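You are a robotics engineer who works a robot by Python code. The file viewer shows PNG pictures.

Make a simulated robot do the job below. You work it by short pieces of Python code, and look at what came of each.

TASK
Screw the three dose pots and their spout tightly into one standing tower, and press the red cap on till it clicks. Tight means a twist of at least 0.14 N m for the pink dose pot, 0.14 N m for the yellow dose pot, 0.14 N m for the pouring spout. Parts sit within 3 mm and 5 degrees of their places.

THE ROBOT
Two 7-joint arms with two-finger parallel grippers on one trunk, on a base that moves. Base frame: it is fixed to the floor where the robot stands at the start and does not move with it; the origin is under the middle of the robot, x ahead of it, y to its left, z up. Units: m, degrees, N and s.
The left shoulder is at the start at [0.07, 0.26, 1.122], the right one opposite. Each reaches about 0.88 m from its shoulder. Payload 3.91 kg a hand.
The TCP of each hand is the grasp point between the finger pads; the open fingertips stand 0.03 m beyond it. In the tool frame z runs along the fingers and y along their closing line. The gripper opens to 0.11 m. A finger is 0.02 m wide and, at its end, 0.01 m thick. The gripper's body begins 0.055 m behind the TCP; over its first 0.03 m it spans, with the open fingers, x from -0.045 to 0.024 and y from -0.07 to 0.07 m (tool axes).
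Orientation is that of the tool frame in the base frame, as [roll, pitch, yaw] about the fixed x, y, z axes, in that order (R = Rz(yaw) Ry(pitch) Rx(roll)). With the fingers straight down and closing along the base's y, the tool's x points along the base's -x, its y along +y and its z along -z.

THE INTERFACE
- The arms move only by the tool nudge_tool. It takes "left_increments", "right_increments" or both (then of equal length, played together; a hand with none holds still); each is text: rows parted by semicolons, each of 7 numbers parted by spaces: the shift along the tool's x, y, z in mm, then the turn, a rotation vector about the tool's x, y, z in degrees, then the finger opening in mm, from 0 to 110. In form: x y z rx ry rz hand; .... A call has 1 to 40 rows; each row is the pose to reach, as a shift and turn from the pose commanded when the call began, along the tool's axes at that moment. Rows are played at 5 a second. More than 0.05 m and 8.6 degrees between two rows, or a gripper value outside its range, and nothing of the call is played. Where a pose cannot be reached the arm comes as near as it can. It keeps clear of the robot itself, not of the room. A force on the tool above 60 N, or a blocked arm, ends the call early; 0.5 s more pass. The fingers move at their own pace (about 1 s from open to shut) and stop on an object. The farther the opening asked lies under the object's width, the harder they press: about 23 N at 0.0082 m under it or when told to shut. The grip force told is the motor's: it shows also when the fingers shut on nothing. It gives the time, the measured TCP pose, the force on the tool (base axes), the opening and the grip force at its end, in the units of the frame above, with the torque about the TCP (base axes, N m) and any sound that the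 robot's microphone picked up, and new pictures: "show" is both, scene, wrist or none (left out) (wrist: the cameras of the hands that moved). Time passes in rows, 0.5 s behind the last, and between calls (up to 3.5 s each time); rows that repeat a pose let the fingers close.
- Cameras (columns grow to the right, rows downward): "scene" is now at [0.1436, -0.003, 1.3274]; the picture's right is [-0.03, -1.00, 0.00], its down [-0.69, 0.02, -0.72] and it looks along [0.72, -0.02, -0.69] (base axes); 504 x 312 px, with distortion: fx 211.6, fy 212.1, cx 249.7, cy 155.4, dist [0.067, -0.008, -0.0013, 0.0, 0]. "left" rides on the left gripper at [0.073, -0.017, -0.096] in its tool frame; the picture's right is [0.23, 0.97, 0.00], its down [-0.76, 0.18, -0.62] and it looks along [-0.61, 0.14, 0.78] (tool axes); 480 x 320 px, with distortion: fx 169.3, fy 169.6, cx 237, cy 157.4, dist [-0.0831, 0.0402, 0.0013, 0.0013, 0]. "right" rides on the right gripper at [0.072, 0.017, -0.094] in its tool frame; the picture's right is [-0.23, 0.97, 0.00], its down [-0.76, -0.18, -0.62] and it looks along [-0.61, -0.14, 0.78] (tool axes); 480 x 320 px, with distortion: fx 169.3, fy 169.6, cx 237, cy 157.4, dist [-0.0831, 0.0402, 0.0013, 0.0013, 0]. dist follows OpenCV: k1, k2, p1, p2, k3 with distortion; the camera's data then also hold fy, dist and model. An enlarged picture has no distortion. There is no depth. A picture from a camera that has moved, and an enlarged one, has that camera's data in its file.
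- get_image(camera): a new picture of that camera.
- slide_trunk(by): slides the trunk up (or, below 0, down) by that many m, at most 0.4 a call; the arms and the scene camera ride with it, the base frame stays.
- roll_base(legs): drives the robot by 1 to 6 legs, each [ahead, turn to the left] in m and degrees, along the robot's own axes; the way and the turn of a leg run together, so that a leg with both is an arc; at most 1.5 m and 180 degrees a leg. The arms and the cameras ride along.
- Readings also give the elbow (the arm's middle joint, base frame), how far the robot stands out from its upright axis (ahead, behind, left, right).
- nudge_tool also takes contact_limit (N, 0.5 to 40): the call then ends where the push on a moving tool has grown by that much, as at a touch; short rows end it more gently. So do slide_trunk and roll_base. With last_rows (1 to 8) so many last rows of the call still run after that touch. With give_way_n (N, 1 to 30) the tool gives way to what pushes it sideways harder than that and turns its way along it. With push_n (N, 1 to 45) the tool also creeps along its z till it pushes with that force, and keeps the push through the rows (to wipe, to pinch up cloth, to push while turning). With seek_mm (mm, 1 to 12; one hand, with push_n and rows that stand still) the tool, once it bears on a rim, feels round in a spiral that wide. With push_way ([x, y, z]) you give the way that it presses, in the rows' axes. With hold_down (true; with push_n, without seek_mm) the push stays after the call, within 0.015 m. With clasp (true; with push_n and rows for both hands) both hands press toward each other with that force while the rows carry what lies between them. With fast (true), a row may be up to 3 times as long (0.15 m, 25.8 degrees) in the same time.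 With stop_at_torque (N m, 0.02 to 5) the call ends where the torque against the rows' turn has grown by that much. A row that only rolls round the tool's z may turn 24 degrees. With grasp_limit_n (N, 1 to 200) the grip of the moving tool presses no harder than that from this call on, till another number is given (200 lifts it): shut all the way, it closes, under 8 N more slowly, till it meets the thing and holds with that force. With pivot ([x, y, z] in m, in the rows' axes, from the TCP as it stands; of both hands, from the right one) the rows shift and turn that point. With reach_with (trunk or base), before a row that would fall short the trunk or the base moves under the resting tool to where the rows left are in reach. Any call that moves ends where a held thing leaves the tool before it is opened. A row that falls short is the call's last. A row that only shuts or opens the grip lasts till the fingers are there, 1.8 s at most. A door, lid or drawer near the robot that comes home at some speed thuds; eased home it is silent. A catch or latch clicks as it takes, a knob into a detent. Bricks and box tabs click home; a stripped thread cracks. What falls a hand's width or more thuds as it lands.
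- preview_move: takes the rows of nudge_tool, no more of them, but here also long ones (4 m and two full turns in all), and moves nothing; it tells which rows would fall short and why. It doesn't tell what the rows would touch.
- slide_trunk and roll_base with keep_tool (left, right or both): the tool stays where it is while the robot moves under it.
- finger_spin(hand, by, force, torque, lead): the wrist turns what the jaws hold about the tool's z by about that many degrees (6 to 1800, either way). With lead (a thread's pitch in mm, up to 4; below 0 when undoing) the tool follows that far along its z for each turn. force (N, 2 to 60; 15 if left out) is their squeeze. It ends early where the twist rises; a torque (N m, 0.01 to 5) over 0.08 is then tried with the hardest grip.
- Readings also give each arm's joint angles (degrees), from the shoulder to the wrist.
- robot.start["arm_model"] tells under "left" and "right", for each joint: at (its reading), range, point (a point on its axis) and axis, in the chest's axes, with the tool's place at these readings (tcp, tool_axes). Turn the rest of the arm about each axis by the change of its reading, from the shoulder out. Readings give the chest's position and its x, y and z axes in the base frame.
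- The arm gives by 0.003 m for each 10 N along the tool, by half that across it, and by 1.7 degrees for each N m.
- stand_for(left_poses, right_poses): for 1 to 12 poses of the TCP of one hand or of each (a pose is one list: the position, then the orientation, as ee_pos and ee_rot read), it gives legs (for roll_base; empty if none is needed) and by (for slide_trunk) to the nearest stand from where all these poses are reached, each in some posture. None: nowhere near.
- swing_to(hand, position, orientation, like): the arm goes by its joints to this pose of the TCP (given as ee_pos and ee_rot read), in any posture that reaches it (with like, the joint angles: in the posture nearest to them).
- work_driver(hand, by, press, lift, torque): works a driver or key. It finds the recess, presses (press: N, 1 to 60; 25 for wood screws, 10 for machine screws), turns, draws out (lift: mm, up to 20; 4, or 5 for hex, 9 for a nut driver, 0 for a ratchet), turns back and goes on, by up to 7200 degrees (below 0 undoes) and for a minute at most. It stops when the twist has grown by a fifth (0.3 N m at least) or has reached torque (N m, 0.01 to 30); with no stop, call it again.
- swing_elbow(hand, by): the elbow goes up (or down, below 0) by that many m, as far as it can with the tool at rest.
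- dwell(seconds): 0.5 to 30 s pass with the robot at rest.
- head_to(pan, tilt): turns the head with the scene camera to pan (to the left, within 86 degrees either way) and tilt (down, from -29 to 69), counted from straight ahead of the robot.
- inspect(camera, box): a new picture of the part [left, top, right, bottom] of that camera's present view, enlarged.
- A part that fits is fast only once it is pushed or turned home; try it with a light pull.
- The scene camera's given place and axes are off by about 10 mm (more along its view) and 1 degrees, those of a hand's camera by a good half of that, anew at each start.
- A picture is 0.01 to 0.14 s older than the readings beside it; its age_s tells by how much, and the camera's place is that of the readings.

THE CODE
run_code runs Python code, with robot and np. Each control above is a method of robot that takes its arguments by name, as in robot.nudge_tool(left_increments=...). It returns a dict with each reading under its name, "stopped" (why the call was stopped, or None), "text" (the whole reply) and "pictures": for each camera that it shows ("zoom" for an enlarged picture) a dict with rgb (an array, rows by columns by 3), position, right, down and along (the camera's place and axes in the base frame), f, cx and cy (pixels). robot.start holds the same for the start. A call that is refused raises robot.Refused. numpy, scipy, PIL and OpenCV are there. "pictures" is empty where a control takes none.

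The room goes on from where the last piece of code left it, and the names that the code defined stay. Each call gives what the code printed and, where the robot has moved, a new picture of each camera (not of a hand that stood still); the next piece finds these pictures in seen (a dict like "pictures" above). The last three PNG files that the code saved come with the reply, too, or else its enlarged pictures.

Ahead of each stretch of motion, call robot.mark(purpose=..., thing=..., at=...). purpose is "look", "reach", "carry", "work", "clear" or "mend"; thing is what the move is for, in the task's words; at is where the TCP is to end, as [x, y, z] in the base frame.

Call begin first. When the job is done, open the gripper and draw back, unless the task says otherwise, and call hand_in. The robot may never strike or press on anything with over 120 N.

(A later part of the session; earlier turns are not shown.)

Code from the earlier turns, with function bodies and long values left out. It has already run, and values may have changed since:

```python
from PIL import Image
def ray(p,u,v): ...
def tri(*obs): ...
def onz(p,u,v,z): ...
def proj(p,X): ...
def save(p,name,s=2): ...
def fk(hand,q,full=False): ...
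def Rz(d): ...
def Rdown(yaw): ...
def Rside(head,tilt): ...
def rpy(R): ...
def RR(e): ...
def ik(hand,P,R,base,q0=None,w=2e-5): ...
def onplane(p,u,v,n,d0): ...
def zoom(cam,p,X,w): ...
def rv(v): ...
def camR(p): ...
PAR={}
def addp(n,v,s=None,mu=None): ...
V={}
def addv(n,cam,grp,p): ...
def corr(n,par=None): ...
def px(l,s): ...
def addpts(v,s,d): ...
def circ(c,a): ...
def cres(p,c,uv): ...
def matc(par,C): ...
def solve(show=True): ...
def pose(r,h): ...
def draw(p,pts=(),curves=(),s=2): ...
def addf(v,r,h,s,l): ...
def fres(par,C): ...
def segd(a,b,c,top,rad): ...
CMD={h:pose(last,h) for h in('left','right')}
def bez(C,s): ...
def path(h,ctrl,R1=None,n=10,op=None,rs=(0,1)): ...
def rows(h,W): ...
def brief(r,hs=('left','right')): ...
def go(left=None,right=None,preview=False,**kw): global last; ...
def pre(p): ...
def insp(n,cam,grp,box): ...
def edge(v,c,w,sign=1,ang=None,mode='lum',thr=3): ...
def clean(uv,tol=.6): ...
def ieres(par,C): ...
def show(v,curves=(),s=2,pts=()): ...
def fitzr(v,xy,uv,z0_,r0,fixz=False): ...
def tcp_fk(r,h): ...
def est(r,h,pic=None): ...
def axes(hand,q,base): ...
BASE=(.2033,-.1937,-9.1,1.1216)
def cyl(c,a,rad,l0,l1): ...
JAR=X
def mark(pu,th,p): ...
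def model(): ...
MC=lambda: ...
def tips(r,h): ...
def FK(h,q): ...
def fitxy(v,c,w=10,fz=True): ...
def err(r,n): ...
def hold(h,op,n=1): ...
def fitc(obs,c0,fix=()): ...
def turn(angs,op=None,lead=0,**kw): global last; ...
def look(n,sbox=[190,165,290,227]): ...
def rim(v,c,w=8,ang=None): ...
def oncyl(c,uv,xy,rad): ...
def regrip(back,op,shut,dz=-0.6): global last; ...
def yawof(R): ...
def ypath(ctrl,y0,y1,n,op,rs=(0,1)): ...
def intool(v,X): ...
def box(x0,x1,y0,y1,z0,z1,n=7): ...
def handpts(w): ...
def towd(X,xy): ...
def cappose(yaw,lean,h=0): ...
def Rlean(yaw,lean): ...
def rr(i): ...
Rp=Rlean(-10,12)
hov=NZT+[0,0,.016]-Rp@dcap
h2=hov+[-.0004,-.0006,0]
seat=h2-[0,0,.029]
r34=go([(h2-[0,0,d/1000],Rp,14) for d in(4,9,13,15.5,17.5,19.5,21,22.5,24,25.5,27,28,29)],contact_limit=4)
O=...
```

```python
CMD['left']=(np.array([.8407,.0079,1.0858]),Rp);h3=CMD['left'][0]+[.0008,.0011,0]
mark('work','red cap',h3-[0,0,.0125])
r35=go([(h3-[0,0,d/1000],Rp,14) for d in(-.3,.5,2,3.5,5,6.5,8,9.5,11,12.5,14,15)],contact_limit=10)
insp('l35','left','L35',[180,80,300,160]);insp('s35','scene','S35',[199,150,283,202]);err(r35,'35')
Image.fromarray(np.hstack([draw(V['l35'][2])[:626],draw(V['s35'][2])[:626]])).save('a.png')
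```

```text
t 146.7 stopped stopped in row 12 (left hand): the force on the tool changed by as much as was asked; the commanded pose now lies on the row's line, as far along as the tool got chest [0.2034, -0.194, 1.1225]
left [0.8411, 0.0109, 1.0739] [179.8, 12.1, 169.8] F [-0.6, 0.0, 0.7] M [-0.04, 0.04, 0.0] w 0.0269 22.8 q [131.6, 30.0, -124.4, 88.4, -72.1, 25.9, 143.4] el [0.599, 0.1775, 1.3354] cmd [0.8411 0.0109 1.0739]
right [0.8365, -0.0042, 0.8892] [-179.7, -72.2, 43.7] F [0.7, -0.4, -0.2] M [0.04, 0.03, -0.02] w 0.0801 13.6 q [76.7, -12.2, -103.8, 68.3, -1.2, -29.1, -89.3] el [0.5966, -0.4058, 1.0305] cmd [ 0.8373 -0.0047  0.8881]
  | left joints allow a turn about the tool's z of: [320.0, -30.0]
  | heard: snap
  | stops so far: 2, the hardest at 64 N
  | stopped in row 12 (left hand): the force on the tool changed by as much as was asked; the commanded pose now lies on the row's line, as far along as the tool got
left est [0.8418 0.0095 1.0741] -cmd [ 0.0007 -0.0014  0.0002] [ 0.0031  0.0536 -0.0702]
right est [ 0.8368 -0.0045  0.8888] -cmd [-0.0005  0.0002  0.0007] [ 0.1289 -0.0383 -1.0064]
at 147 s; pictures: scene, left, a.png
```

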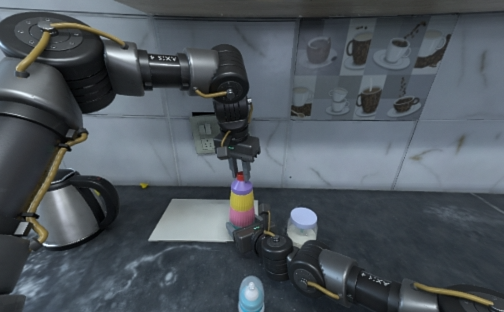

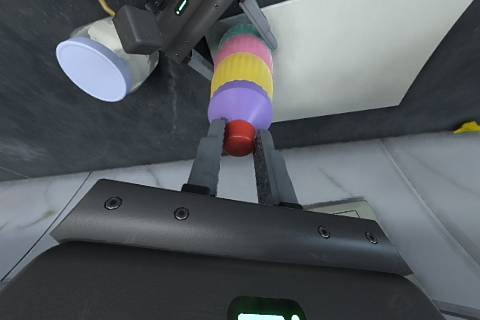

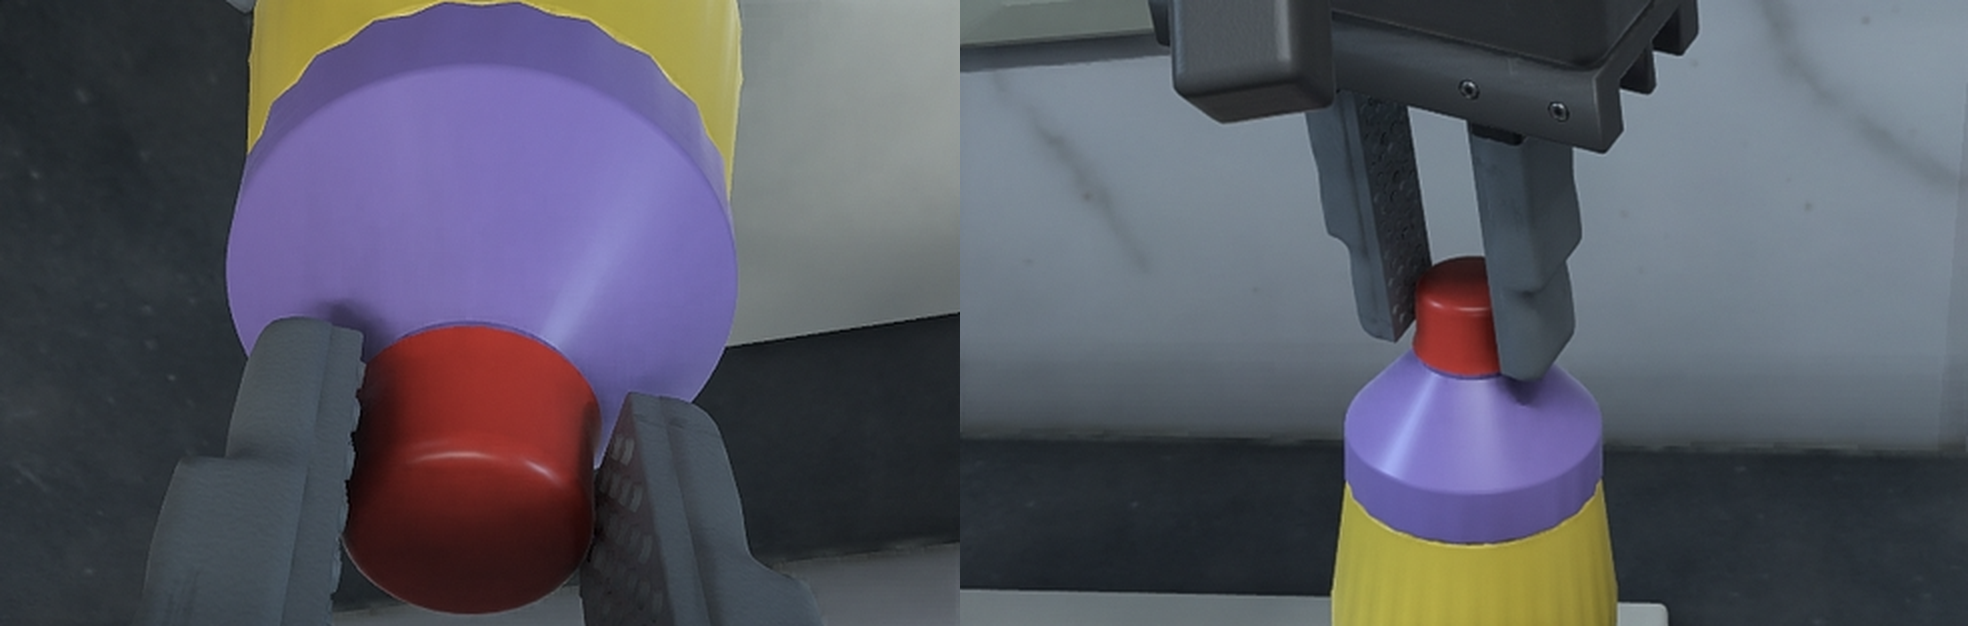

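```python
CMD['left']=(np.array([.8417,.0095,1.0741]),Rp);h4=CMD['left'][0]
mark('work','red cap',h4+[0,0,.0015])
r36=go([(h4+[0,0,d/1000],Rp,14) for d in(.8,1.5,1.5,1.5)])
insp('l36','left','L36',[180,80,300,160]);insp('s36','scene','S36',[199,150,283,202])
Image.fromarray(np.hstack([draw(V['l36'][2])[:626],draw(V['s36'][2])[:626]])).save('a.png')
```

```text
t 147.7 stopped None chest [0.2038, -0.194, 1.1226]
left [0.8424, 0.0104, 1.0756] [179.8, 12.0, 169.8] F [-1.1, -0.2, -3.1] M [-0.01, 0.04, 0.01] w 0.0269 22.8 q [131.7, 30.1, -124.3, 88.4, -72.2, 25.9, 143.4] el [0.599, 0.1775, 1.3354] cmd [0.8417 0.0095 1.0756]
right [0.8367, -0.004, 0.8897] [-179.7, -72.2, 43.6] F [0.4, 0.0, 2.2] M [0.03, -0.01, 0.0] w 0.0801 13.9 q [76.7, -12.2, -103.8, 68.3, -1.1, -29.1, -89.3] el [0.5966, -0.4058, 1.0305] cmd [ 0.8373 -0.0047  0.8881]
  | left_mean force: [-0.33, -0.05, -3.2]
  | right_mean force: [-0.29, 0.03, 2.81]
  | left joints allow a turn about the tool's z of: [320.0, -30.0]
  | stops so far: 2, the hardest at 64 N
at 148 s; pictures: scene, a.png
```

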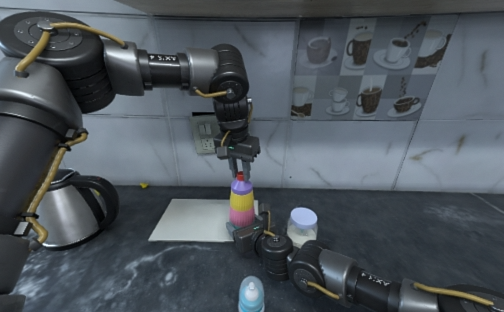

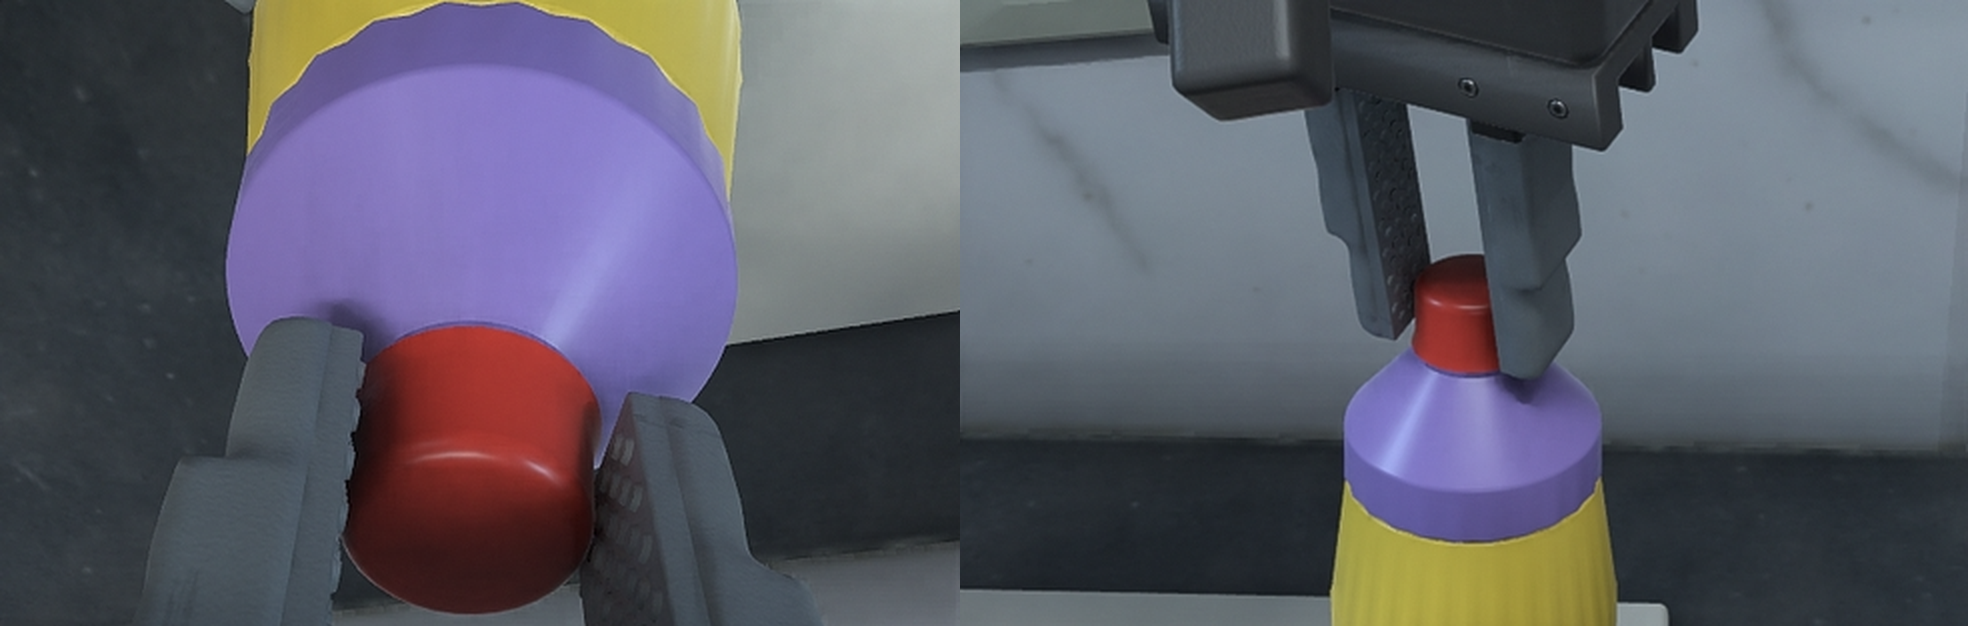

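```python
pl0=h4;pr0,Rr=CMD['right']
dl=np.array([-.030,.005,.014]);dr=np.array([-.012,-.012,.028])
WL=[(pl0,Rp,60),(pl0,Rp,60)]+[(pl0+dl*i/6,Rp,60) for i in range(1,7)]
WR=[(pr0,Rr,60),(pr0,Rr,108)]+[(pr0+dr*i/6,Rr,108) for i in range(1,7)]
endL=np.array([.72,.13,1.11]);endR=pr0+[-.085,-.065,.15]
keep=dict(CMD);CMD['left']=(pl0+dl,Rp);CMD['right']=(pr0+dr,Rr)
WL2=path('left',[pl0+[-.08,.02,.035],endL],None,14,100);WR2=path('right',[pr0+[-.04,-.035,.10],endR],None,14,108)
CMD.update(keep)
q=r36['right_joint angles']
for p,R,o in WR[1::3]+WR2[1::3]:
    q,e,pts=ik('right',p,R,BASE,q);ax=axes('right',q,BASE);Hp=(handpts(.108)*[1,-1,1])@R.T+p
    X=np.concatenate([cyl(pts[4],ax[4],.046,-.05,.05),cyl(pts[4],ax[4],.01,-.07,.07),cyl(pts[5],ax[5],.04,-.05,.05),Hp])
    print(np.round(p,3),np.round(q),np.round([np.hypot(np.maximum(np.linalg.norm(X[:,:2]-cc[:2],axis=1)-ra,0),np.maximum(X[:,2]-t,0)).min() for cc,t,ra in((JAR,.96,.04),(PAR['nip'],.985,.028))]+[towd(Hp,np.array([.8495,.008]))],3))
txt=robot.preview_move(left_increments=rows('left',WL+WL2),right_increments=rows('right',WR+WR2))['text'];print(txt)
if 'every row' in txt:
    mark('clear','tower',endL)
    r=go(WL,WR,contact_limit=8)
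    if not r['stopped']: r37=go(WL2,WR2)
insp('s37','scene','S37',[170,158,310,245]);insp('s37b','scene','S37',[199,160,283,212])
save(V['s37'][2],'a.png',3);save(V['s37b'][2],'b.png',2)
```

```text
[ 0.837 -0.005  0.888] [  77.  -12. -104.   68.   -1.  -28.  -89.] [0.021 0.035 0.   ]
[ 0.831 -0.011  0.902] [  78.  -11. -103.   72.   -3.  -30.  -89.] [0.021 0.033 0.   ]
[ 0.825 -0.017  0.916] [  80.   -9. -102.   76.   -4.  -31.  -88.] [0.021 0.032 0.   ]
[ 0.821 -0.02   0.927] [  81.   -8. -101.   78.   -6.  -33.  -87.] [0.021 0.032 0.   ]
[ 0.807 -0.031  0.957] [ 83.  -5. -98.  85. -10. -36. -84.] [0.022 0.033 0.   ]
[ 0.787 -0.046  0.993] [ 87.  -2. -94.  93. -17. -40. -79.] [0.04  0.037 0.019]
[ 0.765 -0.061  1.023] [ 90.   0. -91. 100. -23. -43. -73.] [0.06  0.048 0.046]
[ 0.752 -0.07   1.038] [ 91.   1. -90. 103. -27. -44. -69.] [0.07  0.054 0.064]
every row is in reach
t 150.3 stopped None chest [0.2034, -0.194, 1.1226]
left [0.8115, 0.0159, 1.089] [179.8, 12.1, 169.8] F [0.5, -0.6, -0.2] M [0.02, -0.03, -0.02] w 0.06 0.0 q [134.7, 33.1, -122.1, 95.4, -74.4, 25.6, 146.9] el [0.5853, 0.196, 1.3436] cmd [0.8117 0.0145 1.0881]
right [0.8267, -0.0162, 0.9179] [-179.8, -72.2, 43.6] F [0.3, -0.3, 0.4] M [-0.02, -0.02, 0.0] w 0.108 0.1 q [79.4, -9.0, -101.4, 75.7, -4.2, -32.9, -87.7] el [0.6039, -0.4282, 1.0486] cmd [ 0.8253 -0.0167  0.9161]
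  | left joints allow a turn about the tool's z of: [320.0, -20.0]
  | right joints allow a turn about the tool's z of: [120.0, -130.0]
  | stops so far: 2, the hardest at 64 N
t 153.5 stopped None chest [0.2035, -0.1938, 1.1226]
left [0.7204, 0.1308, 1.1121] [-180.0, 12.1, 169.6] F [-0.1, 0.1, 0.6] M [0.02, 0.02, -0.02] w 0.0998 0.0 q [151.4, 51.3, -128.0, 113.3, -81.5, 27.6, 142.7] el [0.4914, 0.3088, 1.337] cmd [0.72 0.13 1.11]
right [0.7504, -0.0682, 1.0379] [-179.7, -72.2, 43.8] F [0.5, -0.4, 0.1] M [0.0, 0.0, 0.02] w 0.108 0.1 q [89.5, 1.0, -87.6, 103.7, -29.0, -46.6, -69.8] el [0.6089, -0.4966, 1.1222] cmd [ 0.7523 -0.0697  1.0381]
  | left joints allow a turn about the tool's z of: [310.0, -30.0]
  | right joints allow a turn about the tool's z of: [170.0, -140.0]
  | stops so far: 2, the hardest at 64 N
at 153 s; pictures: scene, right, left, a.png, b.png
```

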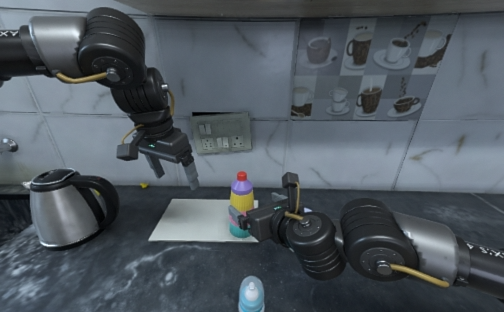

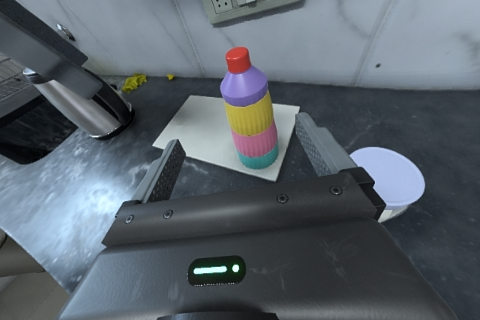

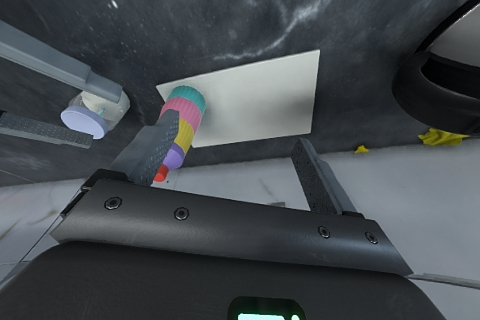

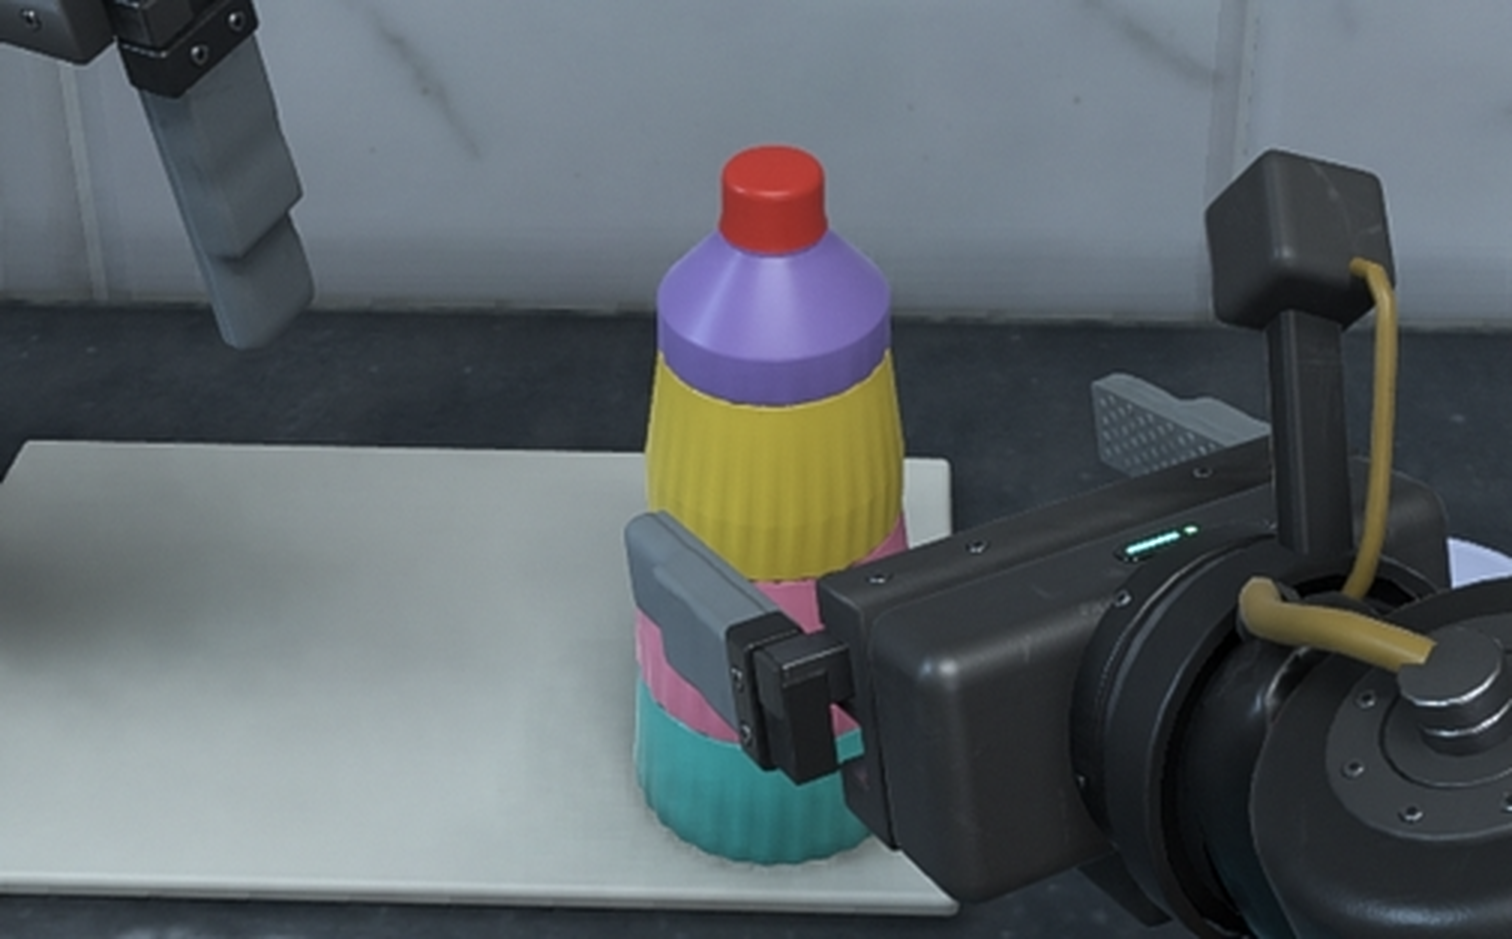

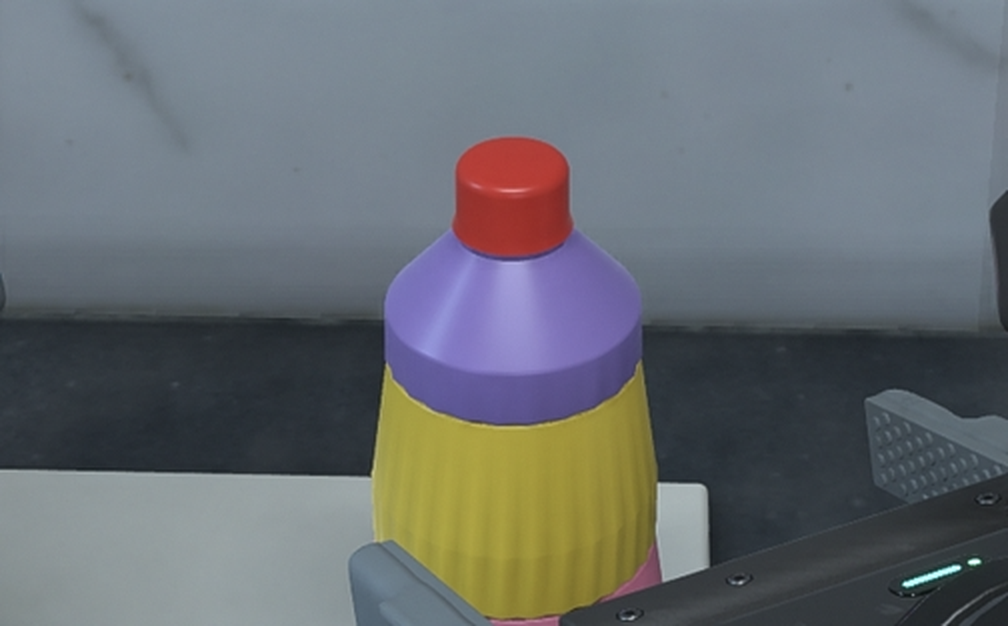

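```python
insp('r37','right','R37',[145,38,355,178]);insp('s37c','scene','S37',[20,130,330,312])
Image.fromarray(show('r37',(),3,MC())).save('a.png')
Image.fromarray(show('s37c',(),3,MC()+[JAR,PAR['nip']])).save('b.png')
```

```text
at 153 s; pictures: a.png, b.png
```

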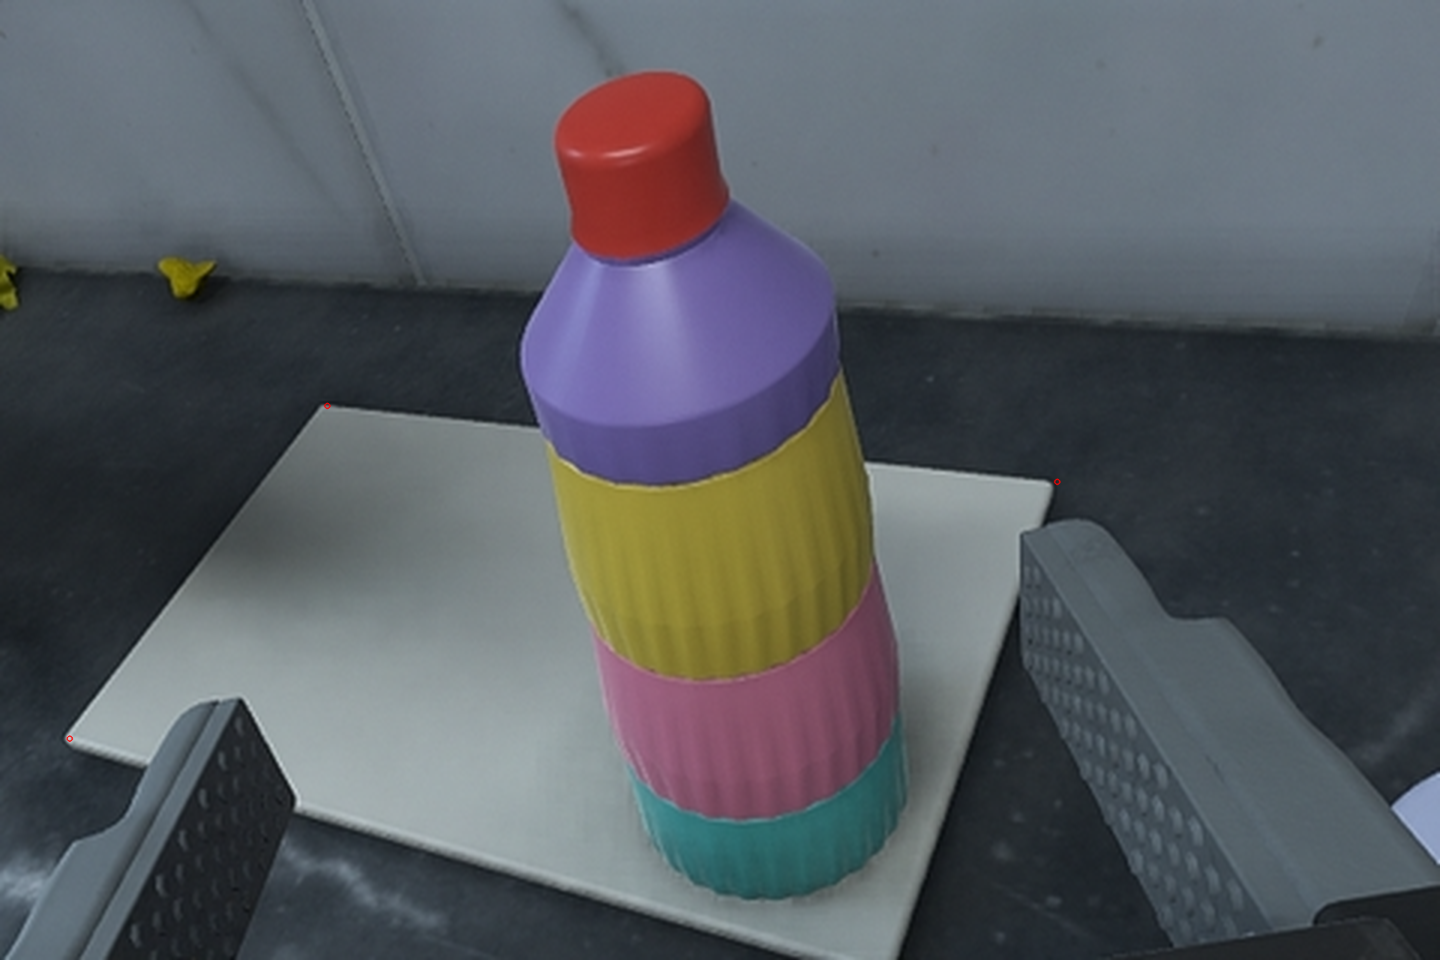

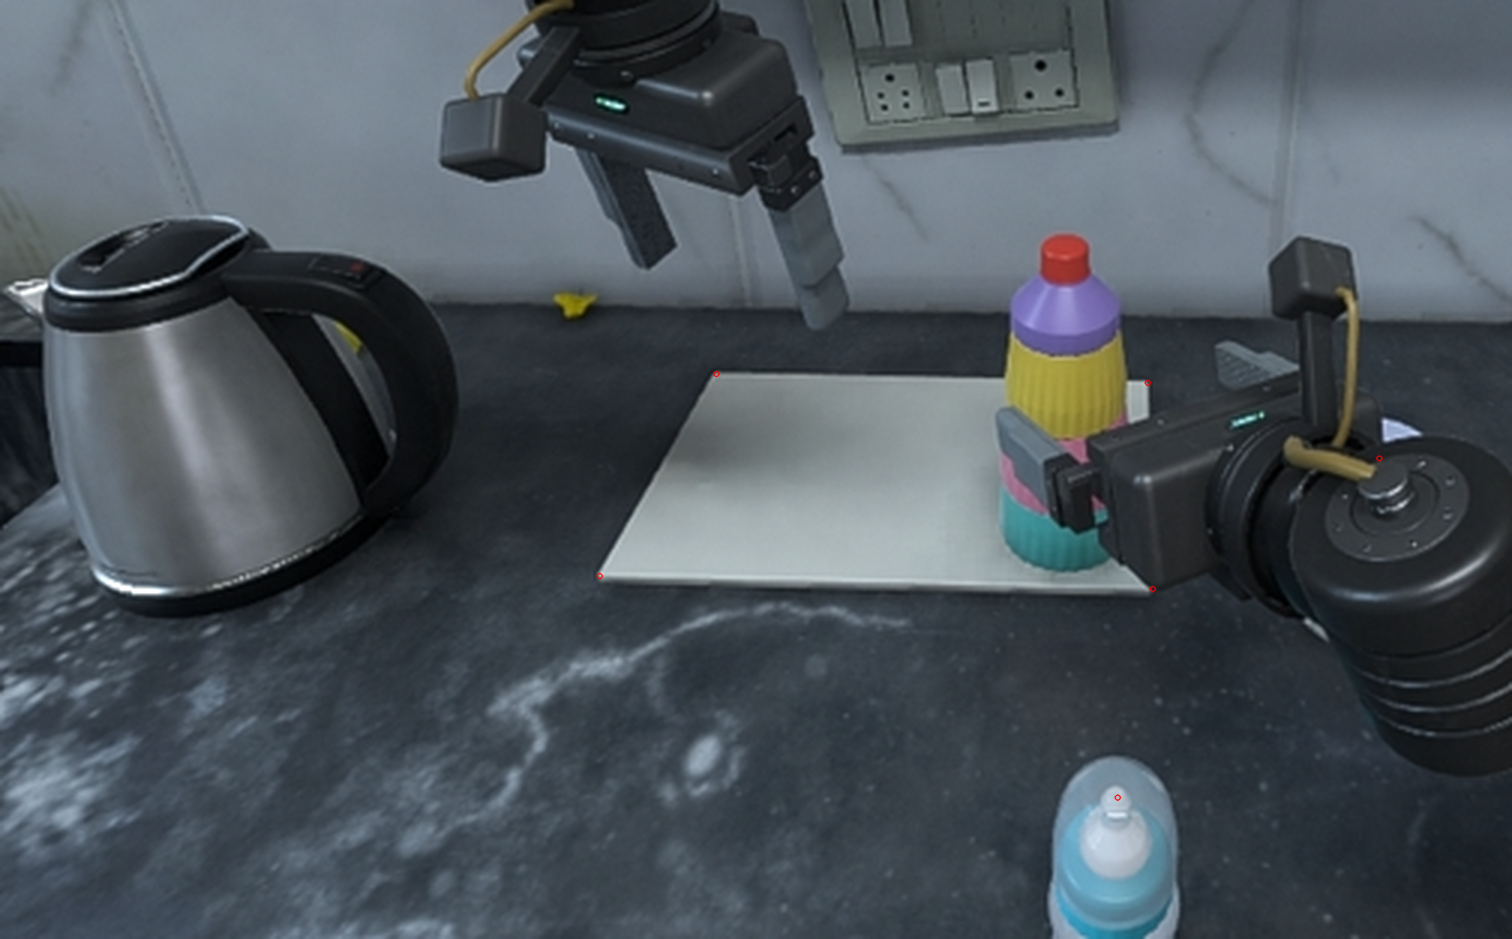

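Request:
hand_in()

```text
Handed in.
```

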